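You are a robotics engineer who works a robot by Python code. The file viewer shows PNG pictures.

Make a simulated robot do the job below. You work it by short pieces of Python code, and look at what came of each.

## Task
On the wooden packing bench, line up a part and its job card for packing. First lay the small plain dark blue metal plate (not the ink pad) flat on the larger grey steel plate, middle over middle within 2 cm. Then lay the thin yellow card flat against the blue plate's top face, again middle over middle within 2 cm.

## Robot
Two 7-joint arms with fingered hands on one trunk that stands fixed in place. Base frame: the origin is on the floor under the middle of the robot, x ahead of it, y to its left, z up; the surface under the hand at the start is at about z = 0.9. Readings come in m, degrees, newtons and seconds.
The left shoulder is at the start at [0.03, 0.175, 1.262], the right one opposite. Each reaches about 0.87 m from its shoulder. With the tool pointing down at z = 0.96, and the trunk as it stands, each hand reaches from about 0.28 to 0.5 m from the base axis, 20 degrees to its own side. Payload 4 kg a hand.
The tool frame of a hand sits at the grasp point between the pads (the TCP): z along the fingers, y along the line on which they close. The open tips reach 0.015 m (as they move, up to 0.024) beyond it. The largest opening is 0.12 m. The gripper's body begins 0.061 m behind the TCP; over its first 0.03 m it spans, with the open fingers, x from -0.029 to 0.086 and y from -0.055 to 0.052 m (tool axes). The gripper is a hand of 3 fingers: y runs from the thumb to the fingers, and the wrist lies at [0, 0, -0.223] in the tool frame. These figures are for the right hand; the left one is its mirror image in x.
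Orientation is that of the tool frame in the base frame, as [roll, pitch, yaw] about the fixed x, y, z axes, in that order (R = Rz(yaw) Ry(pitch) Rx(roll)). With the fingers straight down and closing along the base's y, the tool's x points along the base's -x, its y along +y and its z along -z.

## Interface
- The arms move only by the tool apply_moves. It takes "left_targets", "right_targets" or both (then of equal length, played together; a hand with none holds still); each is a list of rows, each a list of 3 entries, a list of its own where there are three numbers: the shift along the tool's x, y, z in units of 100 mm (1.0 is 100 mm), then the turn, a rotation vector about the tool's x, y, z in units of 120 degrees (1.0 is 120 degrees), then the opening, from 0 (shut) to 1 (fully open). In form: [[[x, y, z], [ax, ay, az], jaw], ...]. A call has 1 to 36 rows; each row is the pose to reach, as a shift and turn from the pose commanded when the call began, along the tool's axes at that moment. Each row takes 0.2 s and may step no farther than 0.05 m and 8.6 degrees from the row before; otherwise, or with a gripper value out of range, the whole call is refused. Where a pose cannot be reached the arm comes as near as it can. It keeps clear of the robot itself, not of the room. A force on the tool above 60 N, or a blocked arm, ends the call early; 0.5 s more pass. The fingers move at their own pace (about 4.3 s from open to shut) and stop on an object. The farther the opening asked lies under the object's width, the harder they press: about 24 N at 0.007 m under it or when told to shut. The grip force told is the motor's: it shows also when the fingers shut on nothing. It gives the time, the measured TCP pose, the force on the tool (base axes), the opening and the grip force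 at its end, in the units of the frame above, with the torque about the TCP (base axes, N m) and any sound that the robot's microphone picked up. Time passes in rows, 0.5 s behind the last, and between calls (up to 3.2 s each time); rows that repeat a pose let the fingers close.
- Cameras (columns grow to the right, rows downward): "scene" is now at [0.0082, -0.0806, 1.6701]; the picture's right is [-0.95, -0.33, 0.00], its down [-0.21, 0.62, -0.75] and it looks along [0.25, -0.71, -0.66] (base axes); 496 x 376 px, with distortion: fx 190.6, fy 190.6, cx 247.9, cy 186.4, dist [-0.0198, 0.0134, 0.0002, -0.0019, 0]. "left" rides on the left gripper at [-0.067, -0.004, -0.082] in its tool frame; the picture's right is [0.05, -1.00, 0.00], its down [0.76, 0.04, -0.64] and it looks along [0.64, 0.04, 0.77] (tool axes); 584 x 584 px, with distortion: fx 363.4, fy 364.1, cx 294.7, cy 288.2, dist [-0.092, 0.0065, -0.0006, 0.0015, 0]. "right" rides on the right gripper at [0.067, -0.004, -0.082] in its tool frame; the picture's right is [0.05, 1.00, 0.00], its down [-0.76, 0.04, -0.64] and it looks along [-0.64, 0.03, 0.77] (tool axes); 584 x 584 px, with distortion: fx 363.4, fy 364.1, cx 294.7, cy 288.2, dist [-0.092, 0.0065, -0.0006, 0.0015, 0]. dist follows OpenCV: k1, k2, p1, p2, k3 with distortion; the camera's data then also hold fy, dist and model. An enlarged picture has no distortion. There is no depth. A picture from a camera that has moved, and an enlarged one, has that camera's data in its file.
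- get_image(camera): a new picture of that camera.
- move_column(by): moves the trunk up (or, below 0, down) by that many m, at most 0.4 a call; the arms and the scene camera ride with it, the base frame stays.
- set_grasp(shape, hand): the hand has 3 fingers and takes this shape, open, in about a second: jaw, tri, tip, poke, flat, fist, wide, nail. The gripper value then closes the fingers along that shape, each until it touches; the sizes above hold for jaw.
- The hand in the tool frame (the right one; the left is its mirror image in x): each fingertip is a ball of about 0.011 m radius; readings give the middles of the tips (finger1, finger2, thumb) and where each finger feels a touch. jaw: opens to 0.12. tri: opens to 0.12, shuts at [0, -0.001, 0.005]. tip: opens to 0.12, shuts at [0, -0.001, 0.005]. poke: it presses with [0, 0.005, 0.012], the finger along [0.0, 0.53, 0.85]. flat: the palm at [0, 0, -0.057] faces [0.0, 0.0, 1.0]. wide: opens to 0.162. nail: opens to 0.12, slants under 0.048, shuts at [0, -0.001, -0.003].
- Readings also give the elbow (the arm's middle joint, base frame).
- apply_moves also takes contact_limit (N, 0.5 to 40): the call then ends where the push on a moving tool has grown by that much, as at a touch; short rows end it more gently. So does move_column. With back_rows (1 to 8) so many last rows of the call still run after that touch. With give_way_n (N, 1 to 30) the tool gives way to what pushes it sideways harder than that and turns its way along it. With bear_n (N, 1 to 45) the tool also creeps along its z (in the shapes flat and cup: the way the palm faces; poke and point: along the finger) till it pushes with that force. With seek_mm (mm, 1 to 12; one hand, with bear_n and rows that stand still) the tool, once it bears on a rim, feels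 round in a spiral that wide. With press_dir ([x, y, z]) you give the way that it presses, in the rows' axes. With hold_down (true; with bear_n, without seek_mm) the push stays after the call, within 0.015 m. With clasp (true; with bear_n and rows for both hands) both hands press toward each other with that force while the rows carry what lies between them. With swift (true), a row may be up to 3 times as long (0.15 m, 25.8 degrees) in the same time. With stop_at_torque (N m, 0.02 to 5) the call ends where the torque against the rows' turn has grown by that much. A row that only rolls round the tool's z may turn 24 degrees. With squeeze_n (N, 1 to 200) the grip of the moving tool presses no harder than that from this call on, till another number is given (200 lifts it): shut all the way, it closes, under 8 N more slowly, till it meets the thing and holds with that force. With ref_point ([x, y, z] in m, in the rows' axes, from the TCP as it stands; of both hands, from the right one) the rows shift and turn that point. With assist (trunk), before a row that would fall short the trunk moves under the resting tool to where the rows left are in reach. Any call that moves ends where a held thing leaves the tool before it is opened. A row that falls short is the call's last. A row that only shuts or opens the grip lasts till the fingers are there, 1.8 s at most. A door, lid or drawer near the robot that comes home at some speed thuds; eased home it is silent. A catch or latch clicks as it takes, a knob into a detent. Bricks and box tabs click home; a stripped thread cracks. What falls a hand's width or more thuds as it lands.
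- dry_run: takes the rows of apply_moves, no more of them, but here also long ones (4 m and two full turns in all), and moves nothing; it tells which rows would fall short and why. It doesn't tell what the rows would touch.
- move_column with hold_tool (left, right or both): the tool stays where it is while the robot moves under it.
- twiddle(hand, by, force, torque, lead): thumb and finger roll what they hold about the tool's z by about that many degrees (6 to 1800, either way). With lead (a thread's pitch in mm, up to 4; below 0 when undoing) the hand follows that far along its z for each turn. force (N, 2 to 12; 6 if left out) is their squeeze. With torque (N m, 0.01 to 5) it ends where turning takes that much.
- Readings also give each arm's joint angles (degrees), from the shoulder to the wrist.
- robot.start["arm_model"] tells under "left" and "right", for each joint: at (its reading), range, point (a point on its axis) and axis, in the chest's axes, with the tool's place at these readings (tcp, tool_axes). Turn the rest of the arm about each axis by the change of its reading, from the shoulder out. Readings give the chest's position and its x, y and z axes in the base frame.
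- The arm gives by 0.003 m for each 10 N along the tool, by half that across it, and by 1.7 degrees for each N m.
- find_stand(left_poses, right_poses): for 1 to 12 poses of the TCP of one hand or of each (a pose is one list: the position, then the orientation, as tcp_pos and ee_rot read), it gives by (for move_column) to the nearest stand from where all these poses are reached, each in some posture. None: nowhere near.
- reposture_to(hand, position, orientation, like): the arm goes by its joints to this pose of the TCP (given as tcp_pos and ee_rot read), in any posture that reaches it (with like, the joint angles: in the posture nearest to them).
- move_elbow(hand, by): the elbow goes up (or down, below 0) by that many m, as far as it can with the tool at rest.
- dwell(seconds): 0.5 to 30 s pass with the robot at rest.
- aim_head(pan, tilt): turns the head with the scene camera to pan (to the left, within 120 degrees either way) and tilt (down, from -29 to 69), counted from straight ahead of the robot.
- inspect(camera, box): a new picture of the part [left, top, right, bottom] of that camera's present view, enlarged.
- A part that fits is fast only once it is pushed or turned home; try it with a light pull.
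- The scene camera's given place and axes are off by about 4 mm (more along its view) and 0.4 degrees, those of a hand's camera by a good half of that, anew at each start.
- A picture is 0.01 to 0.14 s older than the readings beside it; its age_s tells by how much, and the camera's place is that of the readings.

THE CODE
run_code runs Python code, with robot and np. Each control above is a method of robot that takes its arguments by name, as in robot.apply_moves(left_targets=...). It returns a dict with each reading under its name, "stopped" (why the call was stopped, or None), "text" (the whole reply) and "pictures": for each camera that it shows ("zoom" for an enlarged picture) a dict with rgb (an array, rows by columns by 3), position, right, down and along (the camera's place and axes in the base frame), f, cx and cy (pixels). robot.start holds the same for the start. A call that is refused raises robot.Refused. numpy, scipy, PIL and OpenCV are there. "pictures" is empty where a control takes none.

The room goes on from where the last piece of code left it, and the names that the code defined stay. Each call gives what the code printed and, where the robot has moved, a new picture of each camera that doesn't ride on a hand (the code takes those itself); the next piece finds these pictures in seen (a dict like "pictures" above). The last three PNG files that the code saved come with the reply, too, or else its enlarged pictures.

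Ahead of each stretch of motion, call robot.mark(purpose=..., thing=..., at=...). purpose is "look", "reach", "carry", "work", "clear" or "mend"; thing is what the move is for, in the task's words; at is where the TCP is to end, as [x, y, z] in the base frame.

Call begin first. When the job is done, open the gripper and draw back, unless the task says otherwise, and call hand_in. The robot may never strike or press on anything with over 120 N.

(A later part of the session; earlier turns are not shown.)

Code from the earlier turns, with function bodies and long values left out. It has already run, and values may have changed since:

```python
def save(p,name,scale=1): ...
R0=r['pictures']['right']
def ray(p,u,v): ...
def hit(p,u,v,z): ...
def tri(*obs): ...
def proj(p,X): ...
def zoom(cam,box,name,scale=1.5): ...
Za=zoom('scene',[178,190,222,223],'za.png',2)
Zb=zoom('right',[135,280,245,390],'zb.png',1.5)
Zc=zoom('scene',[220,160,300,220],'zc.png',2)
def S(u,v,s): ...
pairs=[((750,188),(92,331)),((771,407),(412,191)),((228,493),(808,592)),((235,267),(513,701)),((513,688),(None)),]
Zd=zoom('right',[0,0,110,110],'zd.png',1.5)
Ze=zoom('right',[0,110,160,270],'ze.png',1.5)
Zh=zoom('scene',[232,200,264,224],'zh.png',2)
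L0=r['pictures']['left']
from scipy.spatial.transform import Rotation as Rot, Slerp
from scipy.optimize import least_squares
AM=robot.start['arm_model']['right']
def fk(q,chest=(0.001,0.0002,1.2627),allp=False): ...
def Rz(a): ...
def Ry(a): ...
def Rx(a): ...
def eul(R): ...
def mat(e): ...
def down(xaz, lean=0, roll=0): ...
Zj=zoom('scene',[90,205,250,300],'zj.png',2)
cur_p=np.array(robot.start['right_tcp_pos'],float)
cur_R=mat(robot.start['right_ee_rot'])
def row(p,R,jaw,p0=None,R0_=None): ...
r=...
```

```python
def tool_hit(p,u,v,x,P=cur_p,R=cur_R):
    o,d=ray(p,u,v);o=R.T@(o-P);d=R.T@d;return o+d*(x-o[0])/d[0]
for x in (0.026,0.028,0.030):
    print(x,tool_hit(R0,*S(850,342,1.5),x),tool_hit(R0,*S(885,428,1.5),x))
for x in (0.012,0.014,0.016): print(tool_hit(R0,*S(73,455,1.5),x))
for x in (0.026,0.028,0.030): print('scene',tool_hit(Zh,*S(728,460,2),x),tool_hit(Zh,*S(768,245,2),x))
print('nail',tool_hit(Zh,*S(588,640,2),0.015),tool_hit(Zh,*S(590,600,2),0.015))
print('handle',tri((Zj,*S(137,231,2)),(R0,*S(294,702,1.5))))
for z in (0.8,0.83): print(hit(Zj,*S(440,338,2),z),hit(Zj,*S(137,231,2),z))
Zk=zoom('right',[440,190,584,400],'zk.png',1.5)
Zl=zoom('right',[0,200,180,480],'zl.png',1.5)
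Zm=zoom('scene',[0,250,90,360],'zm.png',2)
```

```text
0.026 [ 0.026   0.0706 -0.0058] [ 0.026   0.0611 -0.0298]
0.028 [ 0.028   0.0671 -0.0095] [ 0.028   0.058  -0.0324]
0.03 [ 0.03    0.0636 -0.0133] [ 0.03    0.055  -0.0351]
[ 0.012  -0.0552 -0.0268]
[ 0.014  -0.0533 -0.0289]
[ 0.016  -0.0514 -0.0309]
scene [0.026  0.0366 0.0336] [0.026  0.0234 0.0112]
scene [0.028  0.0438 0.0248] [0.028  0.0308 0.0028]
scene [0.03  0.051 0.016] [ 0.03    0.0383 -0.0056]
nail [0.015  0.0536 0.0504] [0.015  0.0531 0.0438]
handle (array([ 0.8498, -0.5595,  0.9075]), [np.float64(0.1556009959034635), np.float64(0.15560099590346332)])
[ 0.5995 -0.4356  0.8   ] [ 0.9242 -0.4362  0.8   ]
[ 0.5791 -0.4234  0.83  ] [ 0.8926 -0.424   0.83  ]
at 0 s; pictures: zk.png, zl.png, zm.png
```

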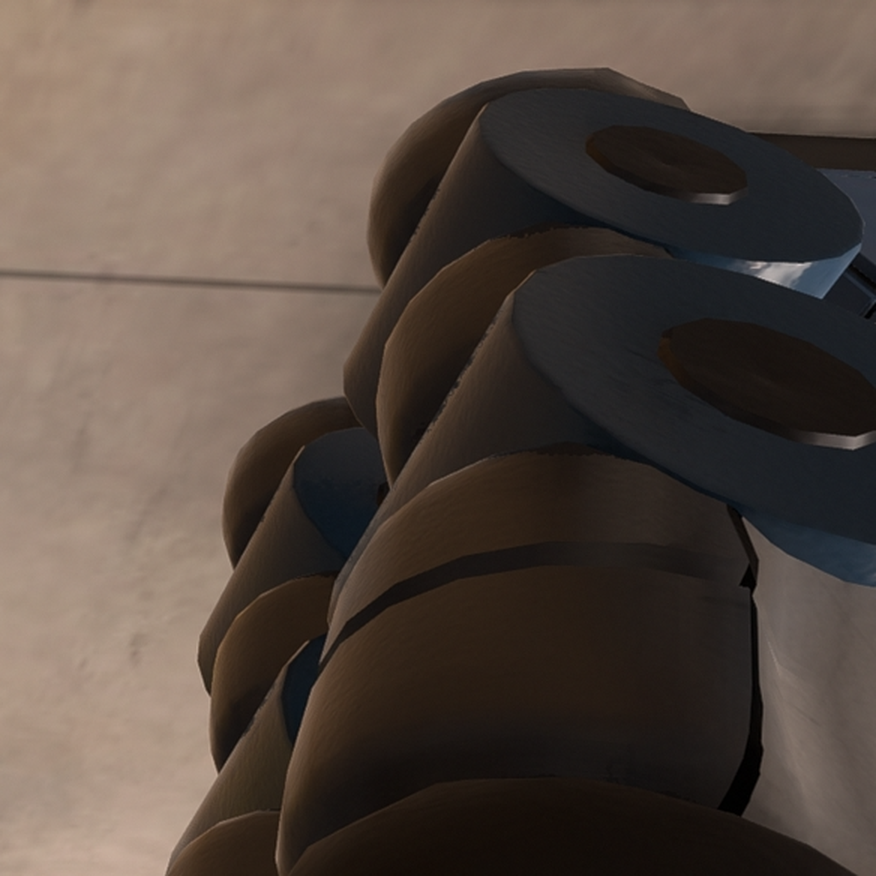

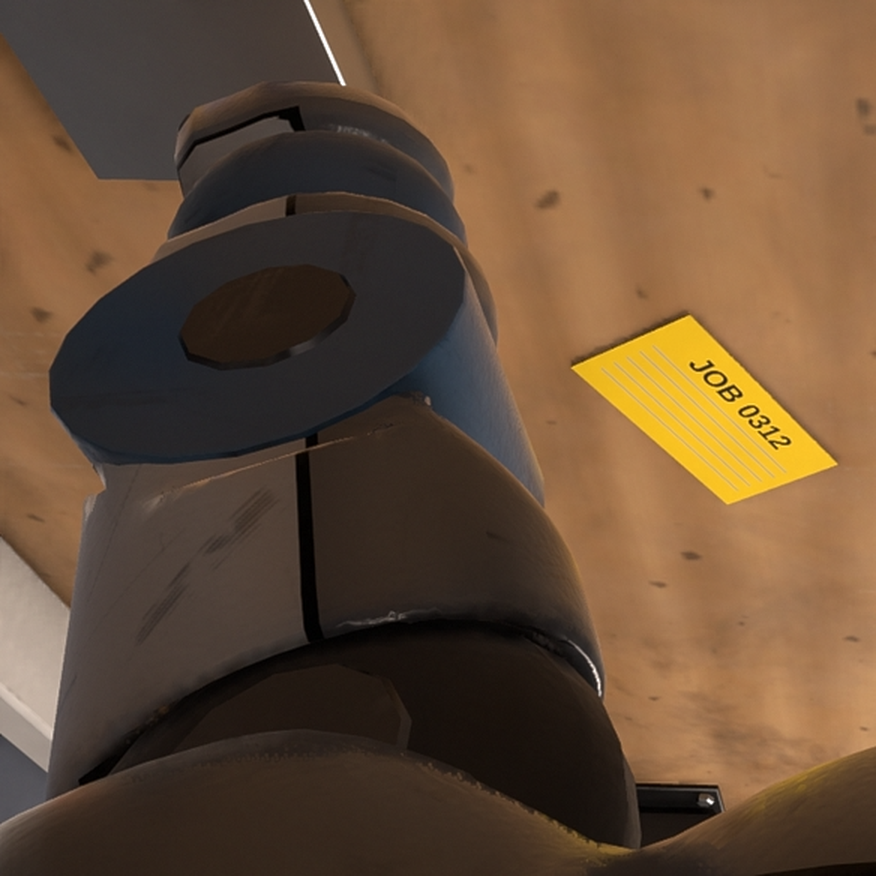

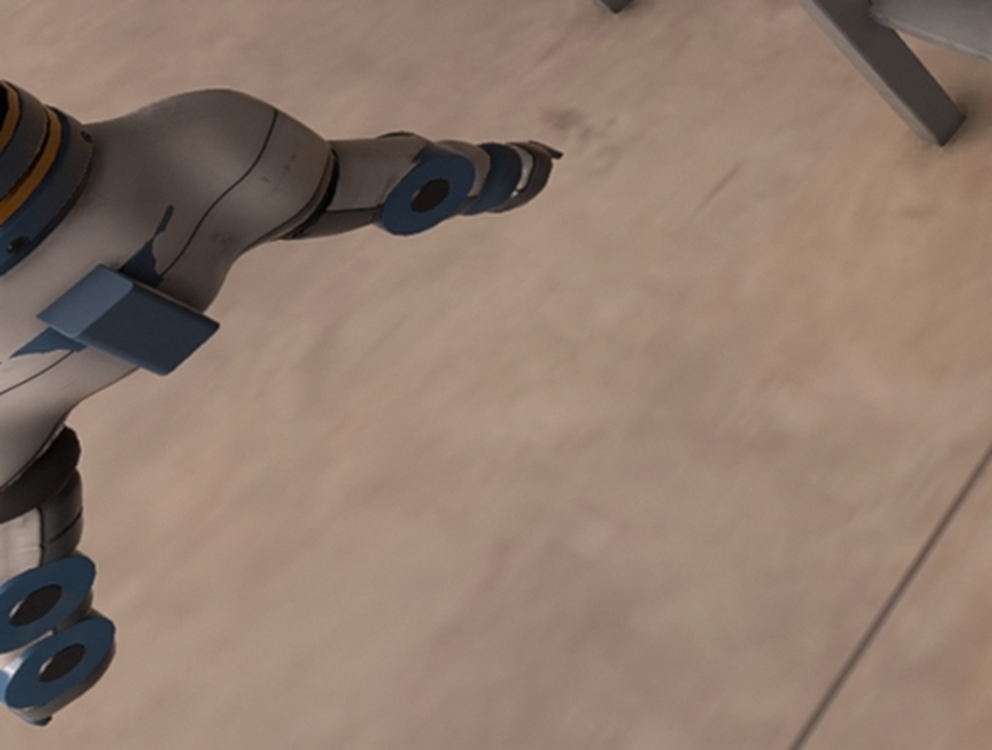

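```python
cur_j=1.0
LAST=None
def path(wps,vmax=0.035,wmax=6.5,n=None,ease=True,smooth=0):
    """wps: list of (p,R,jaw); evenly paced rows through them, eased at both ends"""
    P=[cur_p]+[np.array(w[0],float) for w in wps]; Rs=[cur_R]+[w[1] for w in wps]; J=[cur_j]+[w[2] for w in wps]
    c=[0]
    for i in range(1,len(P)):
        c.append(c[-1]+max(np.linalg.norm(P[i]-P[i-1])/vmax,np.degrees(Rot.from_matrix(Rs[i-1].T@Rs[i]).magnitude())/wmax,1e-3))
    c=np.array(c); sl=Slerp(c,Rot.from_matrix(np.array(Rs))); P=np.array(P)
    if n is None: n=int(np.ceil(c[-1]+(1.6 if ease else 0)))
    w=np.ones(n)
    if ease and n>=4: w[0]=w[-1]=0.4; w[1]=w[-2]=0.8
    s=np.minimum(np.cumsum(w)/w.sum()*c[-1],c[-1]); out=[]
    for x in s:
        h=min(smooth,x,c[-1]-x); xs=np.clip(np.linspace(x-h,x+h,9),0,c[-1])
        out.append((np.array([np.interp(xs,c,P[:,k]).mean() for k in range(3)]),sl(xs).mean().as_matrix(),float(np.interp(x,c,J))))
    return out
def dry(poses): 
    t=robot.dry_run(right_targets=[row(*w) for w in poses])['text']; print(t); return t
def show(r):
    print('\n'.join(l for l in r['text'].split('\n') if not l.startswith('left_')))
def go(poses,**kw):
    global cur_p,cur_R,cur_j,LAST
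    r=robot.apply_moves(right_targets=[row(*w) for w in poses],**kw); LAST=r; show(r)
    if r['stopped'] or 'bear_n' in kw:
        cur_p=np.array(r['right_tcp_pos'],float); cur_R=mat(r['right_ee_rot'])
    else:
        cur_p=np.array(poses[-1][0],float); cur_R=poses[-1][1]
        print('err',np.array(r['right_tcp_pos'])-cur_p,Rot.from_matrix(mat(r['right_ee_rot'])@cur_R.T).as_rotvec(degrees=True))
    cur_j=poses[-1][2]
    return r
def pic(cam,name,scale=1.5):
    p=robot.get_image(camera=cam)['pictures'][cam]; save(p,name,scale); return p
tgt=[0.065,-0.75,1.15]
ps=path([(tgt,down(189,0),0.9)])
if 'every row' in dry(ps):
    robot.mark(purpose='reach',thing='small dark blue metal plate',at=tgt)
    go(ps)
    R1=pic('right','r1.png'); S1=pic('scene','s1.png',2)
```

```text
every row is in reach
right fingertips at the last pose, as now bent (base frame): [[0.039, -0.683, 1.145], [0.069, -0.679, 1.145], [0.076, -0.821, 1.147]]
t: 2.8
right_tcp_pos: [0.0646, -0.7515, 1.1518]
right_ee_rot: [-179.9, -0.1, -171.1]
right_ft_force: [0.0, 0.1, 0.5]
right_ft_torque: [-0.02, 0.02, 0.03]
right_finger_gap: 0.1073
right_finger_force: 0.0
right_shape: jaw
right_fingertips: [[0.0156, 0.0632, 0.0043], [-0.0153, 0.0633, 0.0057], [-0.0002, -0.0644, 0.0039]]
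right_joint angles: [106.5, 33.1, 37.4, 61.3, -25.0, 71.8, -172.4]
right_elbow: [-0.0047, -0.4539, 1.4389]
right joints allow a turn about the tool's z of: [360.0, 0.0]
trunk travel left (down, up): [-0.323, 0.217]
chest position: [0.001, 0.0003, 1.2624]
chest axes: [[1.0, 0.0, -0.0003], [0.0, 1.0, 0.0], [0.0003, 0.0, 1.0]]
head pan, tilt: [-71.0, 41.2]
err [-0.0004 -0.0015  0.0018] [-0.1143  0.0832 -0.0999]
at 3 s; pictures: scene, r1.png, s1.png
```

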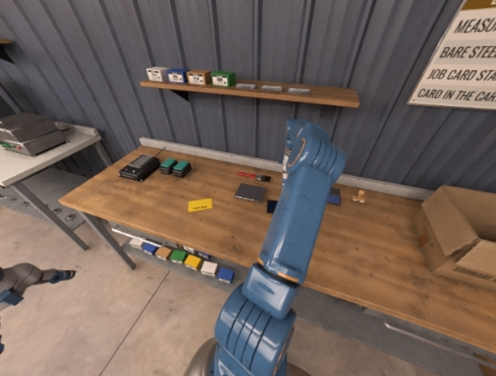

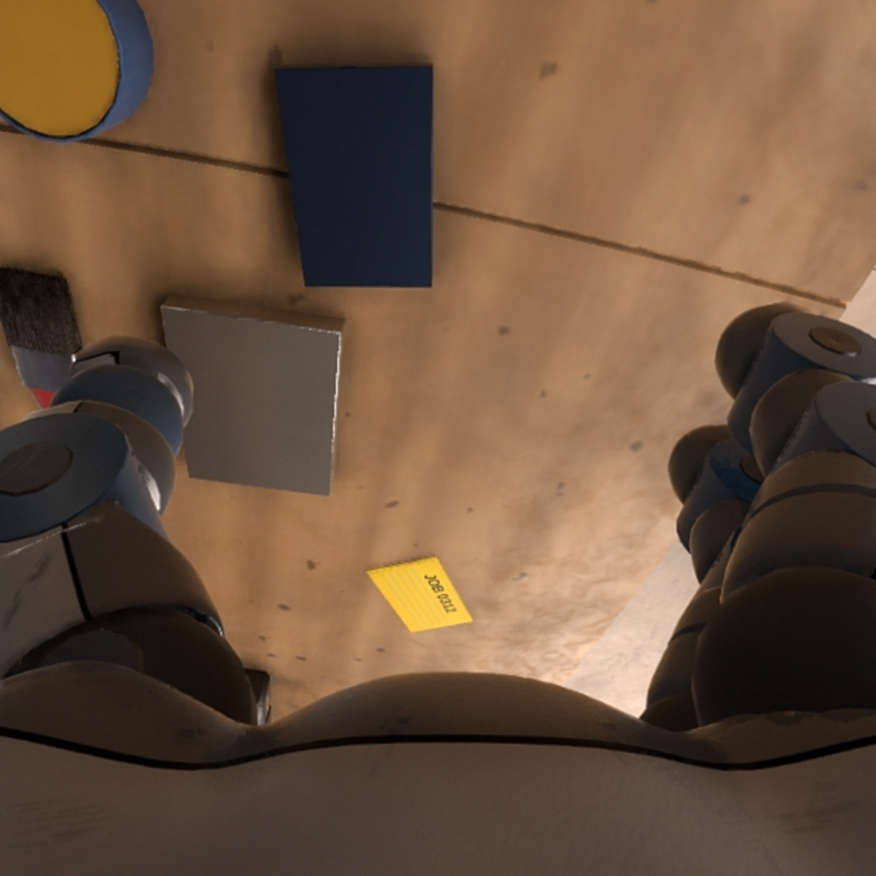

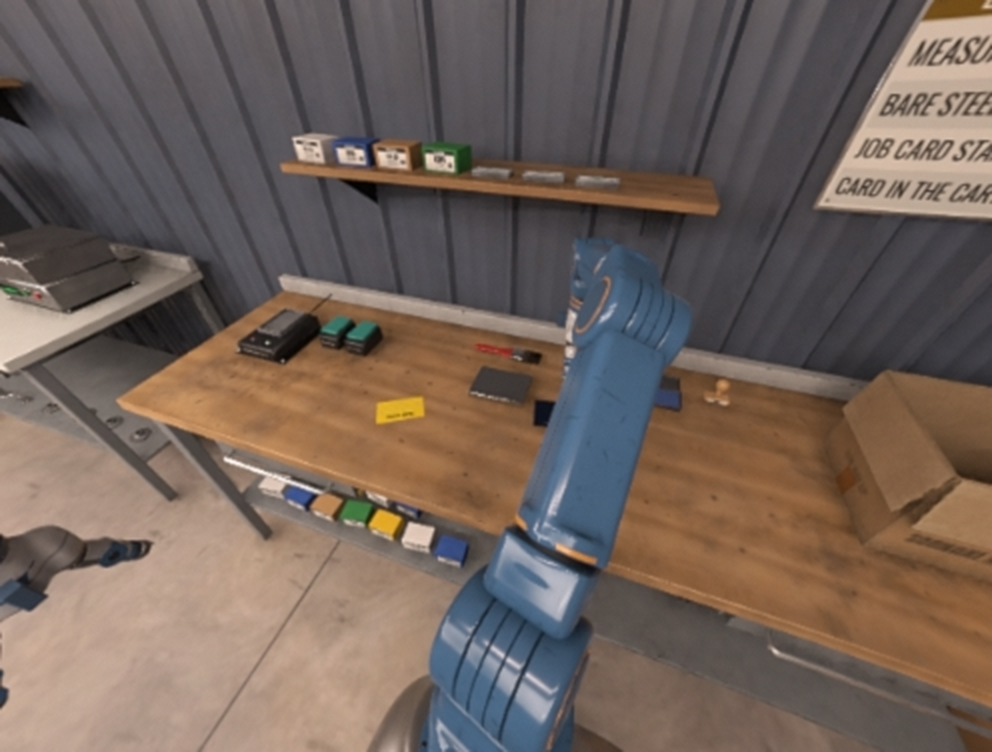

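```python
Z1a=zoom('right',[155,35,320,200],'z1a.png',1.5)
Z1b=zoom('right',[95,190,240,335],'z1b.png',1.5)
Z1c=zoom('right',[235,350,325,440],'z1c.png',1.5)
Z1d=robot.inspect(camera='scene',box=[225,165,285,220])['pictures']['zoom']
Z1e=robot.inspect(camera='scene',box=[315,175,375,220])['pictures']['zoom']
```

```text
at 3 s; pictures: z1a.png, z1b.png, z1c.png
```

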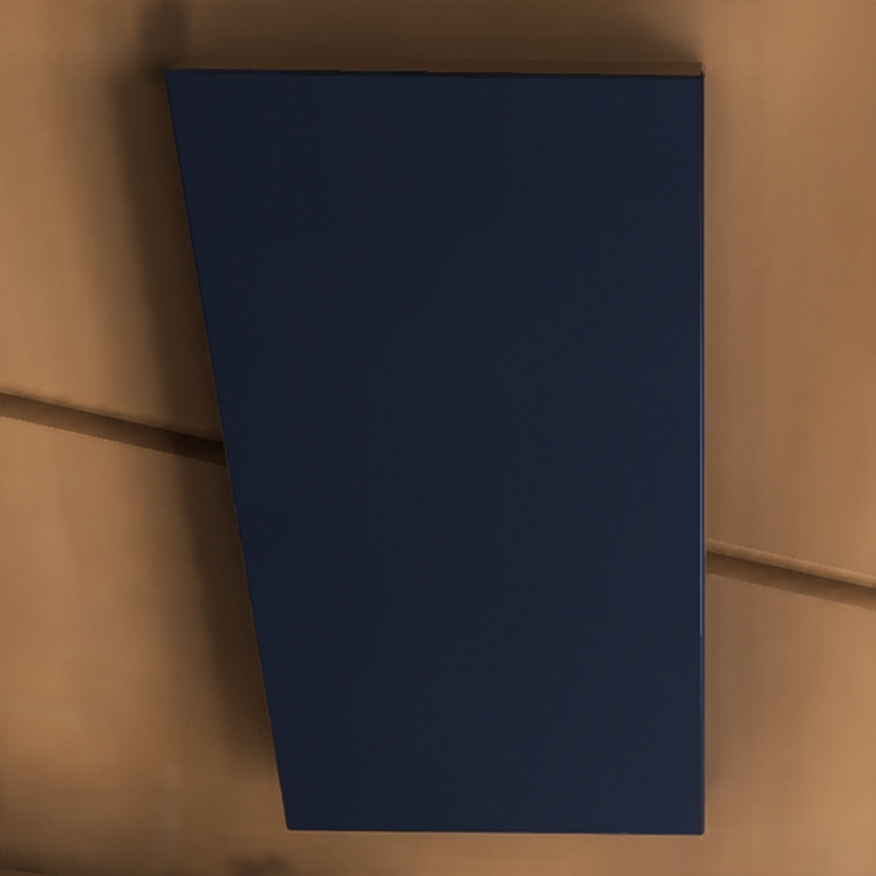

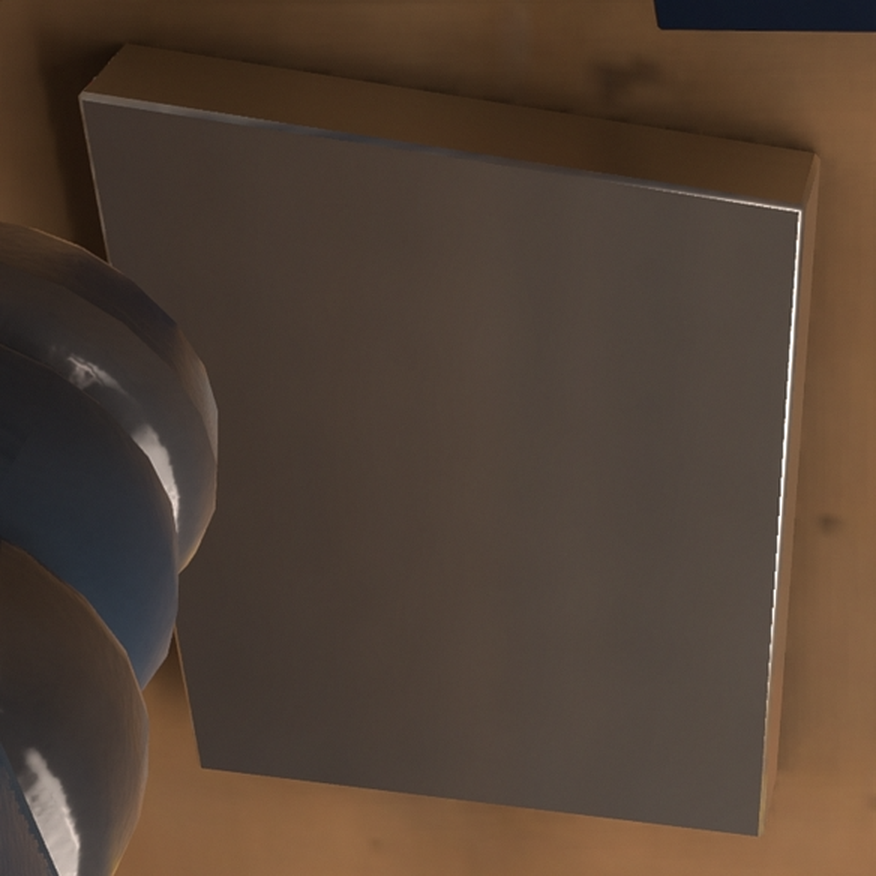

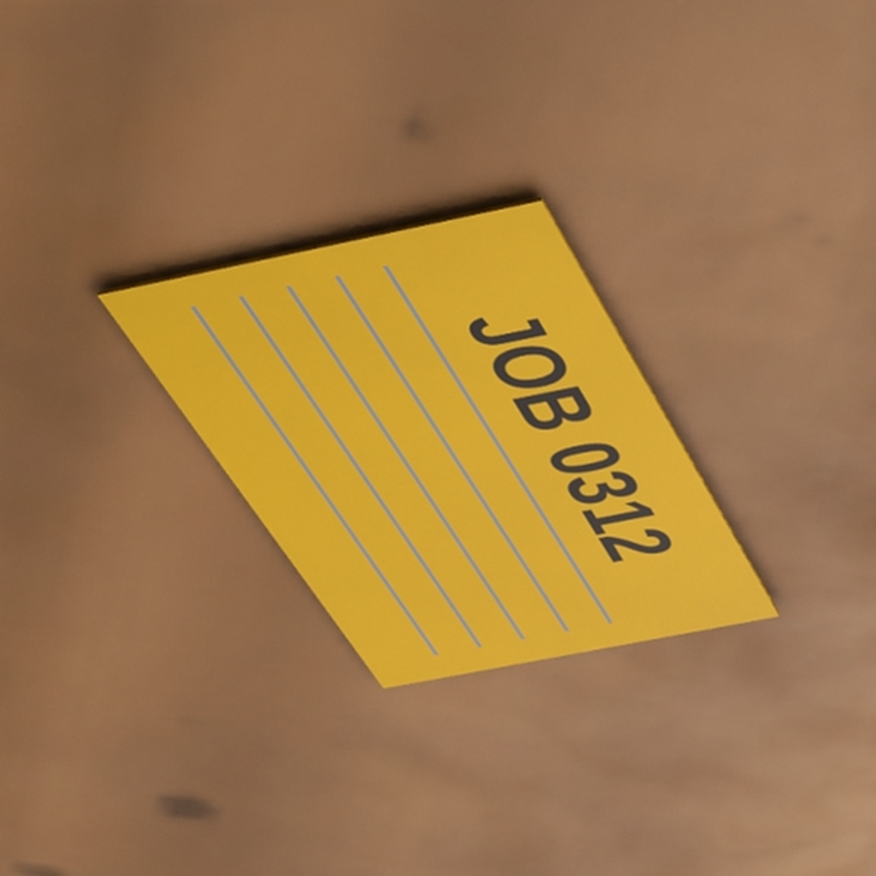

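```python
save(Z1d,'z1d.png',2); save(Z1e,'z1e.png',2)
```

```text
at 3 s; pictures: z1d.png, z1e.png
```

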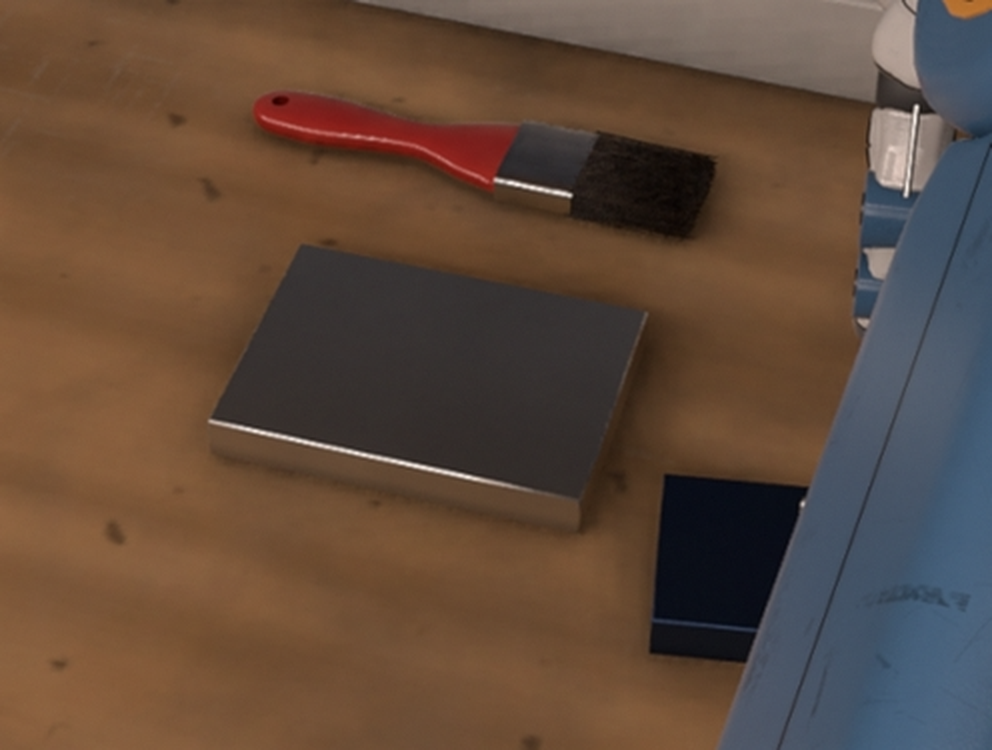

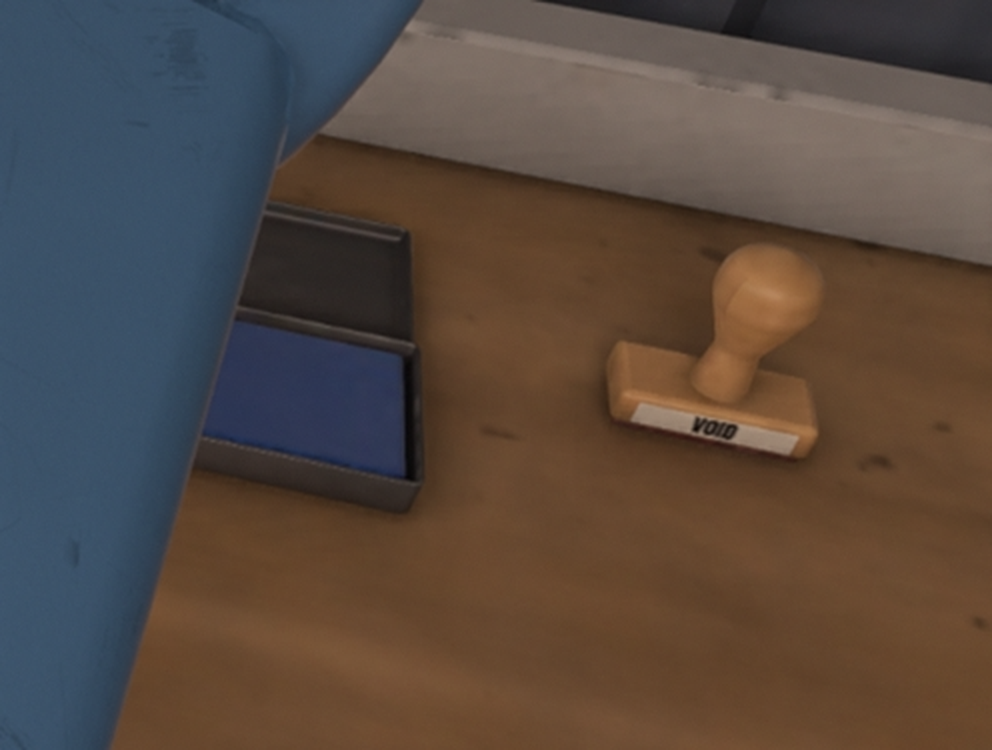

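```python
T=lambda a,ua,b,ub,sa=1.5,sb=1.5: tri((a,*S(*ua,sa)),(b,*S(*ub,sb)))
print('blueA',T(Zd,(608,627),Z1a,(703,834)))
print('blueB',T(Zd,(105,719),Z1a,(287,829)))
print('grey top',T(Ze,(211,126),Z1b,(800,210)))
print('grey bot',T(Ze,(265,95),Z1b,(819,153)))
print('grey far',T(Ze,(35,786),Z1b,(201,768)))
for a,b in zip([(92,331),(412,191),(808,592),(513,701)],[(98,295),(541,200),(779,615),(384,688)]): print('card',T(Zb,a,Z1c,b))
print('knot',T(Ze,(460,487),Z1b,(828,522)))
for zt in (0.918,0.922):
    B=np.array([hit(Z1a,*S(*uv,1.5),zt) for uv in [(703,834),(287,829),(166,70),(703,75)]]);print(B,B.mean(0),np.linalg.norm(B-np.roll(B,1,0),axis=1)); d=B[0]+B[1]-B[2]-B[3];print(np.degrees(np.arctan2(d[1],d[0])))
    G=np.array([hit(Z1b,*S(*uv,1.5),zt) for uv in [(760,835),(201,768),(80,96),(800,210)]]);print(G,G.mean(0),np.linalg.norm(G-np.roll(G,1,0),axis=1)); d=G[0]+G[1]-G[2]-G[3];print(np.degrees(np.arctan2(d[1],d[0])))
print('tin',hit(R1,*S(153,55,1.5),0.9),[hit(R1,*S(122,55,1.5),z) for z in (0.93,0.95)])
print('edge',hit(R1,*S(848,302,1.5),0.9),hit(R1,*S(567,686,1.5),0.9))
```

```text
blueA (array([ 0.1437, -0.7402,  0.9204]), [np.float64(0.0005969522594726643), np.float64(0.0005969522594725132)])
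blueB (array([ 0.1596, -0.8182,  0.9194]), [np.float64(0.0008631687367528597), np.float64(0.0008631687367527921)])
grey top (array([ 0.1884, -0.7927,  0.919 ]), [np.float64(0.0009198646927887634), np.float64(0.0009198646927887152)])
grey bot (array([ 0.1872, -0.7921,  0.9006]), [np.float64(0.0009033557785452285), np.float64(0.0009033557785452885)])
grey far (array([ 0.3498, -0.9053,  0.9202]), [np.float64(0.0005556298665458737), np.float64(0.0005556298665461535)])
card (array([ 0.4698, -0.7438,  0.9021]), [np.float64(0.000583347145669342), np.float64(0.0005833471456693091)])
card (array([ 0.431 , -0.6787,  0.9016]), [np.float64(0.0006084445953000536), np.float64(0.000608444595299902)])
card (array([ 0.539 , -0.6129,  0.9021]), [np.float64(0.000519352070630209), np.float64(0.0005193520706302558)])
card (array([ 0.5787, -0.6778,  0.902 ]), [np.float64(0.0004270754461818848), np.float64(0.00042707544618187667)])
knot (array([ 0.2717, -0.7824,  0.8997]), [np.float64(0.0005323431389623466), np.float64(0.0005323431389623642)])
[[ 0.1454 -0.7403  0.918 ]
 [ 0.1612 -0.8189  0.918 ]
 [ 0.0434 -0.8423  0.918 ]
 [ 0.0273 -0.7641  0.918 ]] [ 0.0943 -0.7914  0.918 ] [0.1205 0.0802 0.1201 0.0799]
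11.330176917790602
[[ 0.3486 -0.7875  0.918 ]
 [ 0.3531 -0.9067  0.918 ]
 [ 0.1936 -0.9124  0.918 ]
 [ 0.1899 -0.7932  0.918 ]] [ 0.2713 -0.8499  0.918 ] [0.1588 0.1192 0.1596 0.1192]
2.0530453615710935
[[ 0.1435 -0.7406  0.922 ]
 [ 0.1592 -0.8182  0.922 ]
 [ 0.0428 -0.8414  0.922 ]
 [ 0.0269 -0.7641  0.922 ]] [ 0.0931 -0.7911  0.922 ] [0.119  0.0792 0.1186 0.0789]
11.33017691779052
[[ 0.3443 -0.7872  0.922 ]
 [ 0.3487 -0.9049  0.922 ]
 [ 0.1912 -0.9105  0.922 ]
 [ 0.1875 -0.7928  0.922 ]] [ 0.2679 -0.8488  0.922 ] [0.1568 0.1177 0.1576 0.1177]
2.0530453615711433
tin [ 0.0496 -0.9134  0.9   ] [array([ 0.0473, -0.916 ,  0.93  ]), array([ 0.0441, -0.9061,  0.95  ])]
edge [ 0.0977 -0.4526  0.9   ] [ 0.6812 -0.4443  0.9   ]
at 3 s; pictures: none, as the robot has not moved
```

```python
BC=np.array([0.0935,-0.791,0.9]); GC=np.array([0.2695,-0.8495,0.92])
def iks(p,R,chestz=1.2627,n=60,seed=0):
    rng=np.random.default_rng(seed); rg=np.array(AM['range']); out=[]
    for i in range(n):
        q0=rng.uniform(rg[:,0],rg[:,1])
        def f(q):
            P,Rt=fk(q,(0.001,0.0002,chestz)); return np.r_[(P-p)*10,Rot.from_matrix(Rt@R.T).as_rotvec()]
        s=least_squares(f,q0,bounds=(rg[:,0],rg[:,1]),x_scale=50,max_nfev=60)
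        if s.cost<1e-6: out.append(s.x)
    return np.array(out)
print(fk(LAST['right_joint angles']))
dz=0.12
for az,lean in ((191.3,20),(191.3,-20),(11.3,20)):
    R=down(az,lean); p=BC+[0,0,0.017+dz]-R[:,2]*0.007
    w=p-R[:,2]*0.223; print(az,lean,p,np.linalg.norm(w-[0.0307,-0.1747,1.263]))
    dry(path([(p,R,0.87)]))
    Q=iks(p,R,n=25)
    for q in Q[:8]: print('  ',q.round(0),fk(q,allp=True)[2][3])
```

```text
(array([ 0.0648, -0.7508,  1.1539]), array([[-0.9879, -0.1553,  0.0008],
       [-0.1553,  0.9879, -0.003 ],
       [-0.0003, -0.0031, -1.    ]]))
191.3 20 [ 0.0912 -0.7915  1.0436] 0.6319538551604913
every row is in reach
right fingertips at the last pose, as now bent (base frame): [[0.067, -0.732, 1.034], [0.094, -0.727, 1.044], [0.105, -0.855, 1.04]]
   [-103.  -60.  128.   35.   66.   86.  151.] [ 0.0685 -0.5052  1.3002]
   [  88.   54.  -11.   35. -150.  -78.  -21.] [ 0.0341 -0.5048  1.319 ]
   [  81.   57.  -38.   35. -127.  -82.  -27.] [ 0.0576 -0.5052  1.3096]
   [-106.  -69.   94.   35.  -81.  -96.  -30.] [ 0.0845 -0.505   1.2677]
   [  86.   55.  -17.   35. -144.  -78.  -23.] [ 0.0397 -0.5049  1.3177]
   [ 86.  55. -17.  35.  36.  78. 157.] [ 0.0397 -0.5049  1.3177]
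   [ 84.  55. -24.  35.  42.  80. 156.] [ 0.046  -0.505   1.3156]
   [104.  58.  43.  35. 161. -76.  -6.] [-0.0147 -0.5035  1.307 ]
191.3 -20 [ 0.0958 -0.7905  1.0436] 0.6170449701877383
every row is in reach
right fingertips at the last pose, as now bent (base frame): [[0.068, -0.732, 1.044], [0.096, -0.726, 1.034], [0.107, -0.855, 1.04]]
   [  97.   61.   66.   46.  -83.   86. -154.] [ 0.0245 -0.5073  1.301 ]
   [  72.   50.  -11.   46.  -17.   67. -171.] [ 0.1108 -0.488   1.3496]
   [-125.  -61.  114.   46.   35.   70.  169.] [ 0.1748 -0.4725  1.314 ]
   [  85.   51.   24.   46.  -47.   73. -161.] [ 0.0672 -0.4981  1.3418]
   [  59.   55.  -48.   46. -164.  -67.   -5.] [ 0.1555 -0.4773  1.3331]
   [  54.   62.  -70.   46. -141.  -71.  -13.] [ 0.1784 -0.4716  1.309 ]
   [ 53.  66. -80.  46.  49.  73. 164.] [ 0.1862 -0.4695  1.2944]
   [ 98.  61.  68.  46.  96. -87.  26.] [ 0.0231 -0.5076  1.2985]
11.3 20 [ 0.0958 -0.7905  1.0436] 0.6170449701877383
every row is in reach
right fingertips at the last pose, as now bent (base frame): [[0.12, -0.85, 1.034], [0.093, -0.856, 1.044], [0.082, -0.727, 1.04]]
   [ 79.  49.   6.  46. -32.  69.  15.] [ 0.0886 -0.4932  1.3485]
   [-118.  -53.  143.   46.    6.   66.   -1.] [ 0.143  -0.4803  1.3405]
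   [ -83.  -81.  -63.   46.   46. -107. -161.] [ 0.0229 -0.5062  1.217 ]
   [ 62.  53. -38.  46.   7.  66.  -1.] [ 0.1439 -0.4801  1.3402]
   [ 69.  50. -19.  46. -10.  66.   6.] [ 0.1204 -0.4858  1.3483]
   [ 62.  53. -38.  46.   7.  66.  -1.] [ 0.144  -0.4801  1.3402]
   [ -84.  -58. -122.   46.  104.  -84. -155.] [ 0.0306 -0.506   1.311 ]
   [ 73.  49.  -9.  46. -19.  67.  10.] [ 0.1081 -0.4887  1.3498]
at 3 s; pictures: scene
```

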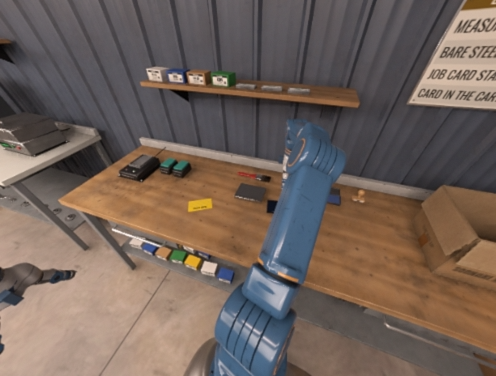

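```python
def ik3(p,R,q0,j3,chestz=1.2627):
    def f(x):
        q=np.insert(x,2,j3);P,Rt=fk(q,(0.001,0.0002,chestz)); return np.r_[(P-p)*10,Rot.from_matrix(Rt@R.T).as_rotvec()]
    s=least_squares(f,np.delete(q0,2),x_scale=50); return np.insert(s.x,2,j3),s.cost
Rg=down(191.3,20); pg=BC+[0,0,0.017+dz]-Rg[:,2]*0.007
q=np.array(LAST['right_joint angles'])
for j3 in range(30,150,15):
    q,c=ik3(pg,Rg,q,j3); print(q.round(0),c<1e-8,fk(q,allp=True)[2][3])
for az in (92,100):
  for dz_ in (0.10,0.12):
    Rp=down(az,20); pp=GC+[-0.001,0.004,0.017+dz_]-Rp[:,2]*0.007
    pg=BC+[0,0,0.017+dz_]-Rg[:,2]*0.007
    print(az,dz_,np.linalg.norm(pp-Rp[:,2]*0.2226-[0.0307,-0.1747,1.263]))
    dry(path([(pg,Rg,0.87),(pg+[0,0,0.045],Rg,0.87),(pp+[0,0,0.025],Rp,0.87),(pp,Rp,0.87)]))
```

```text
[ 100.   56.   30.   35.   -6.   75. -190.] True [-0.0036 -0.5039  1.3138]
[ 104.   58.   45.   35.  -20.   76. -186.] True [-0.016  -0.5035  1.3059]
[ 107.   62.   60.   35.  -34.   78. -182.] True [-0.0266 -0.503   1.2949]
[ 109.   66.   75.   35.  -49.   81. -178.] True [-0.0345 -0.5026  1.2809]
[ 109.   70.   90.   35.  -64.   85. -176.] True [-0.0386 -0.5023  1.2647]
[ 109.   75.  105.   35.  -79.   90. -174.] True [-0.0382 -0.502   1.2475]
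[ 107.   79.  120.   35.  -95.   95. -174.] True [-0.0329 -0.5019  1.2308]
[ 104.   83.  135.   35. -110.  100. -175.] True [-0.0233 -0.5019  1.2162]
92 0.1 0.6373389359189493
right hand would fall short: row 5 (row 5: joint 7 at its end (1 is at the shoulder); short by 0.004 m and 1.0 degrees; another posture of the arm reaches the last pose; with assist the robot looks for a place from which the rows are in reach)
right fingertips at the last pose, as now bent (base frame): [[0.331, -0.829, 1.034], [0.332, -0.857, 1.044], [0.203, -0.847, 1.04]]
92 0.12 0.6373311982537779
every row is in reach
right fingertips at the last pose, as now bent (base frame): [[0.331, -0.829, 1.054], [0.332, -0.857, 1.064], [0.203, -0.847, 1.06]]
100 0.1 0.6344724786570313
right hand would fall short: row 5 (row 5: joint 7 at its end (1 is at the shoulder); short by 0.005 m and 1.0 degrees; another posture of the arm reaches the last pose; with assist the robot looks for a place from which the rows are in reach)
right fingertips at the last pose, as now bent (base frame): [[0.328, -0.82, 1.034], [0.333, -0.848, 1.044], [0.204, -0.856, 1.04]]
100 0.12 0.6344647060337516
every row is in reach
right fingertips at the last pose, as now bent (base frame): [[0.328, -0.82, 1.054], [0.333, -0.848, 1.064], [0.204, -0.856, 1.06]]
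at 3 s; pictures: scene
```

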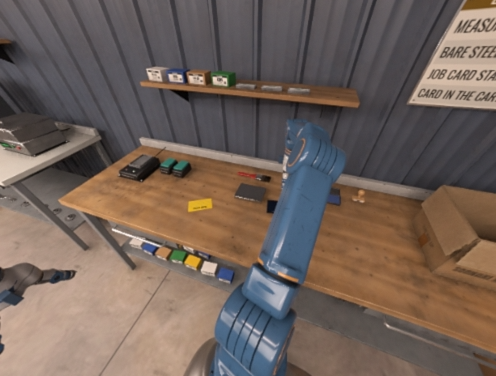

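```python
Rg=down(188,21); pg=BC+[0,0,0.017]-Rg[:,2]*0.006
t=dry(path([(pg+[0,0,0.14+0.04],Rg,0.83),(pg+[0,0,0.14-0.004],Rg,0.83)]))
if 'every row' in t:
    robot.mark(purpose='reach',thing='small dark blue metal plate',at=[float(x) for x in pg])
    r=robot.move_column(by=-0.14); show(r); cur_p=cur_p+[0,0,-0.14]
    ps=path([(pg+[0,0,0.035],Rg,0.83)],vmax=0.02,wmax=5)
    if not r['stopped'] and 'every row' in dry(ps):
        go(ps); R2=pic('right','r2.png')
```

```text
every row is in reach
right fingertips at the last pose, as now bent (base frame): [[0.07, -0.731, 1.049], [0.098, -0.727, 1.06], [0.102, -0.856, 1.055]]
t: 5.1
right_tcp_pos: [0.0642, -0.7502, 1.0129]
right_ee_rot: [-179.8, -0.1, -171.1]
right_ft_force: [0.5, -0.2, 0.4]
right_ft_torque: [0.0, -0.03, 0.03]
right_finger_gap: 0.1083
right_finger_force: 0.2
right_shape: jaw
right_fingertips: [[0.0144, 0.0644, 0.0046], [-0.0147, 0.0642, 0.0052], [-0.0009, -0.0657, 0.0028]]
right_joint angles: [106.6, 33.0, 37.5, 61.7, -25.1, 71.5, -172.3]
right_elbow: [-0.0088, -0.4565, 1.3006]
trunk travel left (down, up): [-0.183, 0.357]
chest position: [0.0007, 0.0002, 1.1223]
chest axes: [[1.0, 0.0, -0.0002], [0.0, 1.0, 0.0], [0.0002, 0.0, 1.0]]
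head pan, tilt: [-71.0, 41.2]
every row is in reach
right fingertips at the last pose, as now bent (base frame): [[0.07, -0.73, 0.949], [0.098, -0.726, 0.96], [0.101, -0.857, 0.956]]
t: 6.8
right_tcp_pos: [0.0908, -0.7924, 0.959]
right_ee_rot: [179.9, 21.0, -171.9]
right_ft_force: [0.2, -0.6, 0.5]
right_ft_torque: [-0.03, 0.0, 0.0]
right_finger_gap: 0.0997
right_finger_force: 0.1
right_shape: jaw
right_fingertips: [[0.015, 0.0603, 0.0053], [-0.0149, 0.0597, 0.0051], [0.0006, -0.0616, 0.0034]]
right_joint angles: [110.8, 61.9, 81.4, 36.5, -51.1, 85.5, -172.9]
right_elbow: [-0.0405, -0.4988, 1.1649]
right joints allow a turn about the tool's z of: [360.0, 0.0]
trunk travel left (down, up): [-0.183, 0.357]
chest position: [-0.0005, -0.0005, 1.1218]
chest axes: [[1.0, 0.0, -0.0002], [0.0, 1.0, 0.0], [0.0002, 0.0, 1.0]]
head pan, tilt: [-71.0, 41.2]
err [-0.0006 -0.0011  0.0014] [0.0924 0.0131 0.1358]
at 7 s; pictures: scene, r2.png
```

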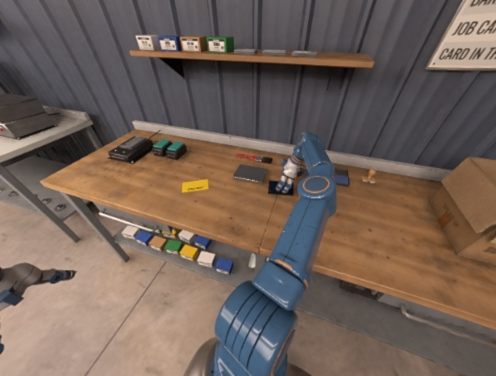

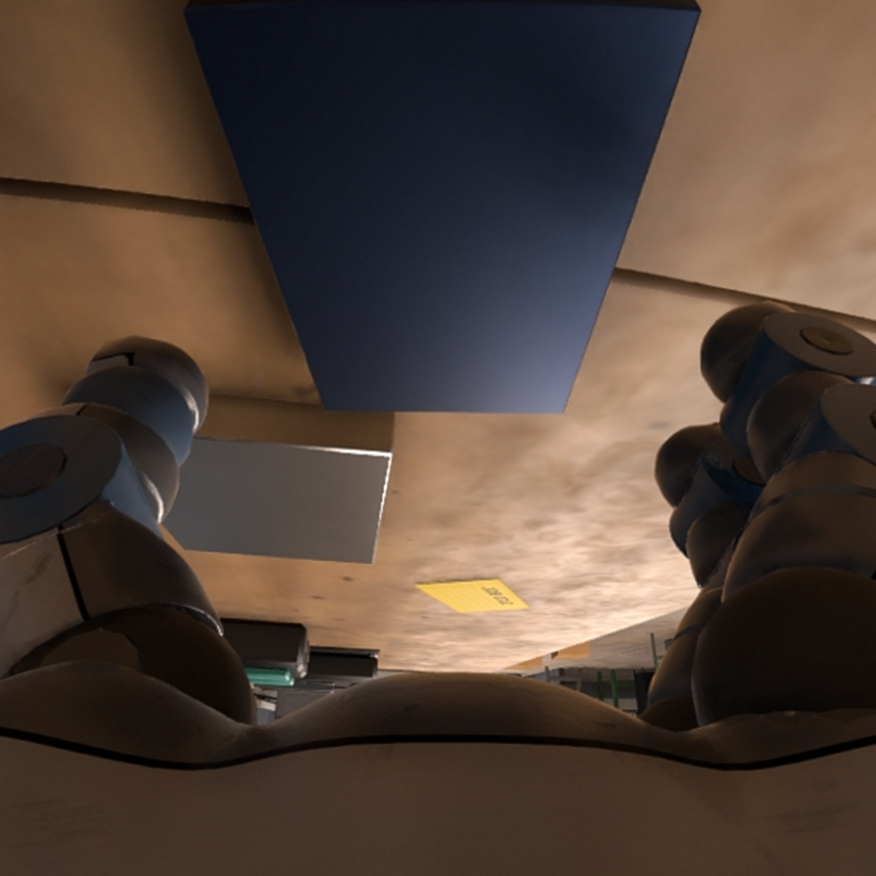

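```python
B2=np.array([hit(R2,*S(*uv,1.5),0.92) for uv in [(564,413),(325,409),(185,7),(700,10)]]);print(B2,B2.mean(0),np.linalg.norm(B2-np.roll(B2,1,0),axis=1))
for a,b in zip([(564,413),(325,409),(185,7),(700,10)],[(703,834),(287,829),(166,70),(703,75)]): print(T(R2,a,Z1a,b))
def tips(r=None):
    r=r or LAST; return np.array(r['right_tcp_pos'])+np.array(r['right_fingertips'])@mat(r['right_ee_rot']).T
print(tips())
if np.linalg.norm(B2.mean(0)[:2]-BC[:2])<0.004:
    p1=np.array([pg[0]+0.0005,pg[1]+0.001,0.9205])
    go(path([(p1,Rg,0.83)],n=10),contact_limit=3)
    print(tips())
    R3=pic('right','r3.png'); Z3=zoom('scene',[258,168,308,205],'z3.png',2)
```

```text
[[ 0.1463 -0.7406  0.92  ]
 [ 0.1614 -0.8197  0.92  ]
 [ 0.0434 -0.8435  0.92  ]
 [ 0.0283 -0.7651  0.92  ]] [ 0.0949 -0.7922  0.92  ] [0.1206 0.0806 0.1203 0.0799]
(array([ 0.1443, -0.741 ,  0.921 ]), [np.float64(0.0005431851328994984), np.float64(0.0005431851328994112)])
(array([ 0.1599, -0.819 ,  0.9207]), [np.float64(0.0006273717401057418), np.float64(0.0006273717401058793)])
(array([ 0.0426, -0.842 ,  0.9222]), [np.float64(0.0007006866156184119), np.float64(0.000700686615618362)])
(array([ 0.0278, -0.7644,  0.9191]), [np.float64(0.0007380439242329586), np.float64(0.0007380439242328777)])
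[[ 0.0703 -0.7344  0.9488]
 [ 0.0979 -0.7311  0.9597]
 [ 0.1002 -0.8533  0.9555]]
t: 9.5
right_tcp_pos: [0.0919, -0.7896, 0.9229]
right_ee_rot: [179.8, 20.9, -171.9]
right_ft_force: [0.2, -0.5, 0.9]
right_ft_torque: [0.06, 0.02, -0.01]
right_finger_gap: 0.0995
right_finger_force: 0.2
right_shape: jaw
right_fingertips: [[0.015, 0.0603, 0.0053], [-0.0149, 0.0597, 0.0051], [-0.0004, -0.0627, 0.0031]]
right_touch: [[0.0211, 0.0655, 0.0161], -, -]
right_joint angles: [111.3, 64.6, 79.7, 38.8, -51.3, 81.6, -173.1]
right_elbow: [-0.0466, -0.4996, 1.1516]
right joints allow a turn about the tool's z of: [360.0, 0.0]
trunk travel left (down, up): [-0.183, 0.357]
chest position: [-0.0004, -0.0005, 1.1218]
chest axes: [[1.0, 0.0, -0.0002], [0.0, 1.0, 0.0], [0.0002, 0.0, 1.0]]
head pan, tilt: [-71.0, 41.2]
stopped in row 10 (right hand): the force on the tool changed by as much as was asked; the commanded pose now lies on the row's line, as far along as the tool got
[[ 0.0713 -0.7316  0.9128]
 [ 0.099  -0.7283  0.9236]
 [ 0.1023 -0.8514  0.9199]]
at 10 s; pictures: scene, r3.png, z3.png
```

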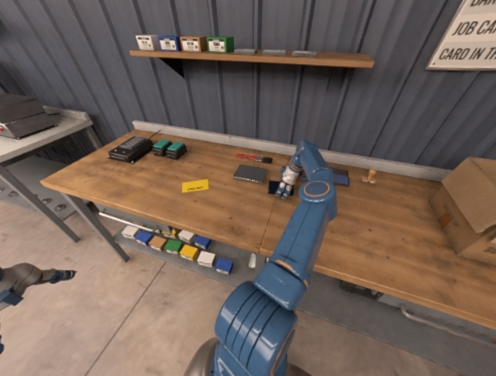

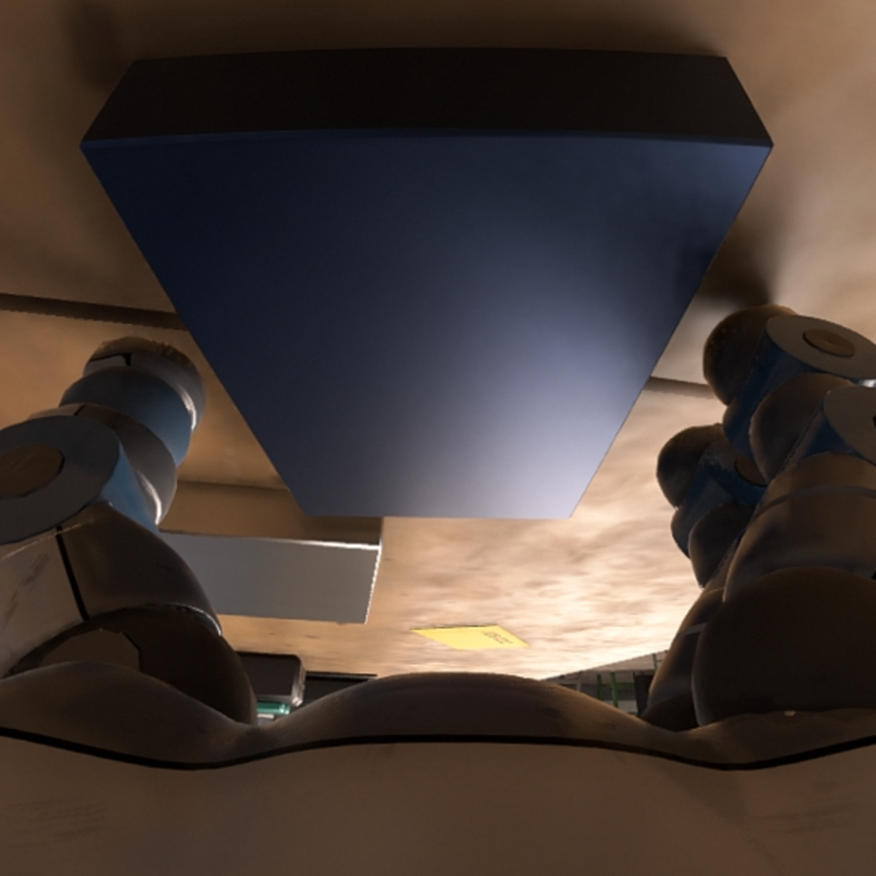

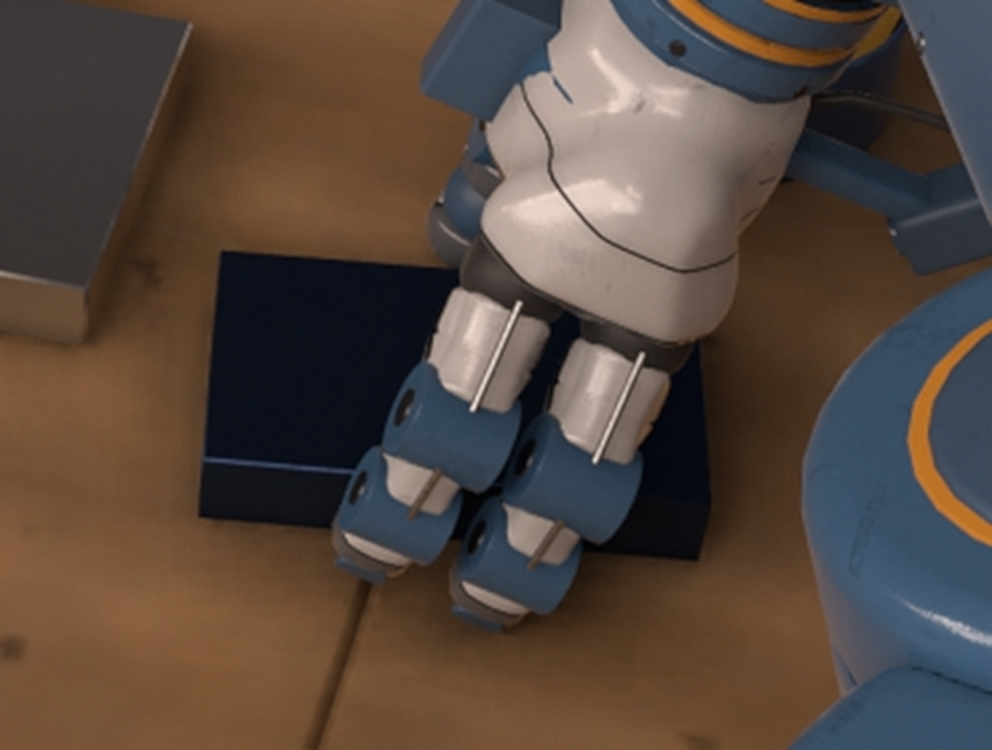

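```python
Rg=down(188.5,18,-2)
nail=np.array([0.0211,0.057,0.0166])
ax=np.array([np.cos(np.radians(11.3)),np.sin(np.radians(11.3)),0])
c=np.array([0.094,-0.7915,0])-0.003*ax
p=c-Rg@np.array([0,0,0.005]); p[2]=0.9007-(Rg@nail)[2]
print(p)
ps=path([(p,Rg,0.72)],n=3,ease=False)+[(p,Rg,0.5)]*3
if 'every row' in dry(ps):
    go(ps); print(tips())
    R4=pic('right','r4.png')
```

```text
[ 0.0896 -0.7925  0.9211]
every row is in reach
right fingertips at the last pose, as now bent (base frame): [[0.067, -0.736, 0.913], [0.095, -0.732, 0.923], [0.1, -0.854, 0.916]]
t: 11.8
right_tcp_pos: [0.0877, -0.7921, 0.9212]
right_ee_rot: [178.1, 18.1, -171.8]
right_ft_force: [-0.3, -0.1, 2.0]
right_mean force: [-0.68, 0.11, 1.82]
right_ft_torque: [0.18, 0.04, -0.01]
right_finger_gap: 0.0733
right_finger_force: 23.8
right_shape: jaw
right_fingertips: [[0.0153, 0.0483, 0.0037], [-0.016, 0.0489, 0.0048], [0.0005, -0.0473, 0.0028]]
right_touch: [[0.0162, 0.0421, 0.007], [-0.0144, 0.0405, 0.0075], [0.0002, -0.0395, 0.003]]
right_joint angles: [107.2, 70.2, 97.2, 32.0, -72.6, 90.8, -172.4]
right_elbow: [-0.0263, -0.5053, 1.1269]
right joints allow a turn about the tool's z of: [350.0, 0.0]
trunk travel left (down, up): [-0.183, 0.357]
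chest position: [-0.0005, -0.0005, 1.122]
chest axes: [[1.0, 0.0, -0.0001], [0.0, 1.0, 0.0], [0.0001, 0.0, 1.0]]
head pan, tilt: [-71.0, 41.2]
err [-0.0019  0.0004  0.0001] [-0.0795 -0.1127 -0.331 ]
[[ 0.067  -0.7462  0.9145]
 [ 0.0967 -0.7413  0.9232]
 [ 0.0953 -0.8387  0.9169]]
at 12 s; pictures: scene, r4.png
```

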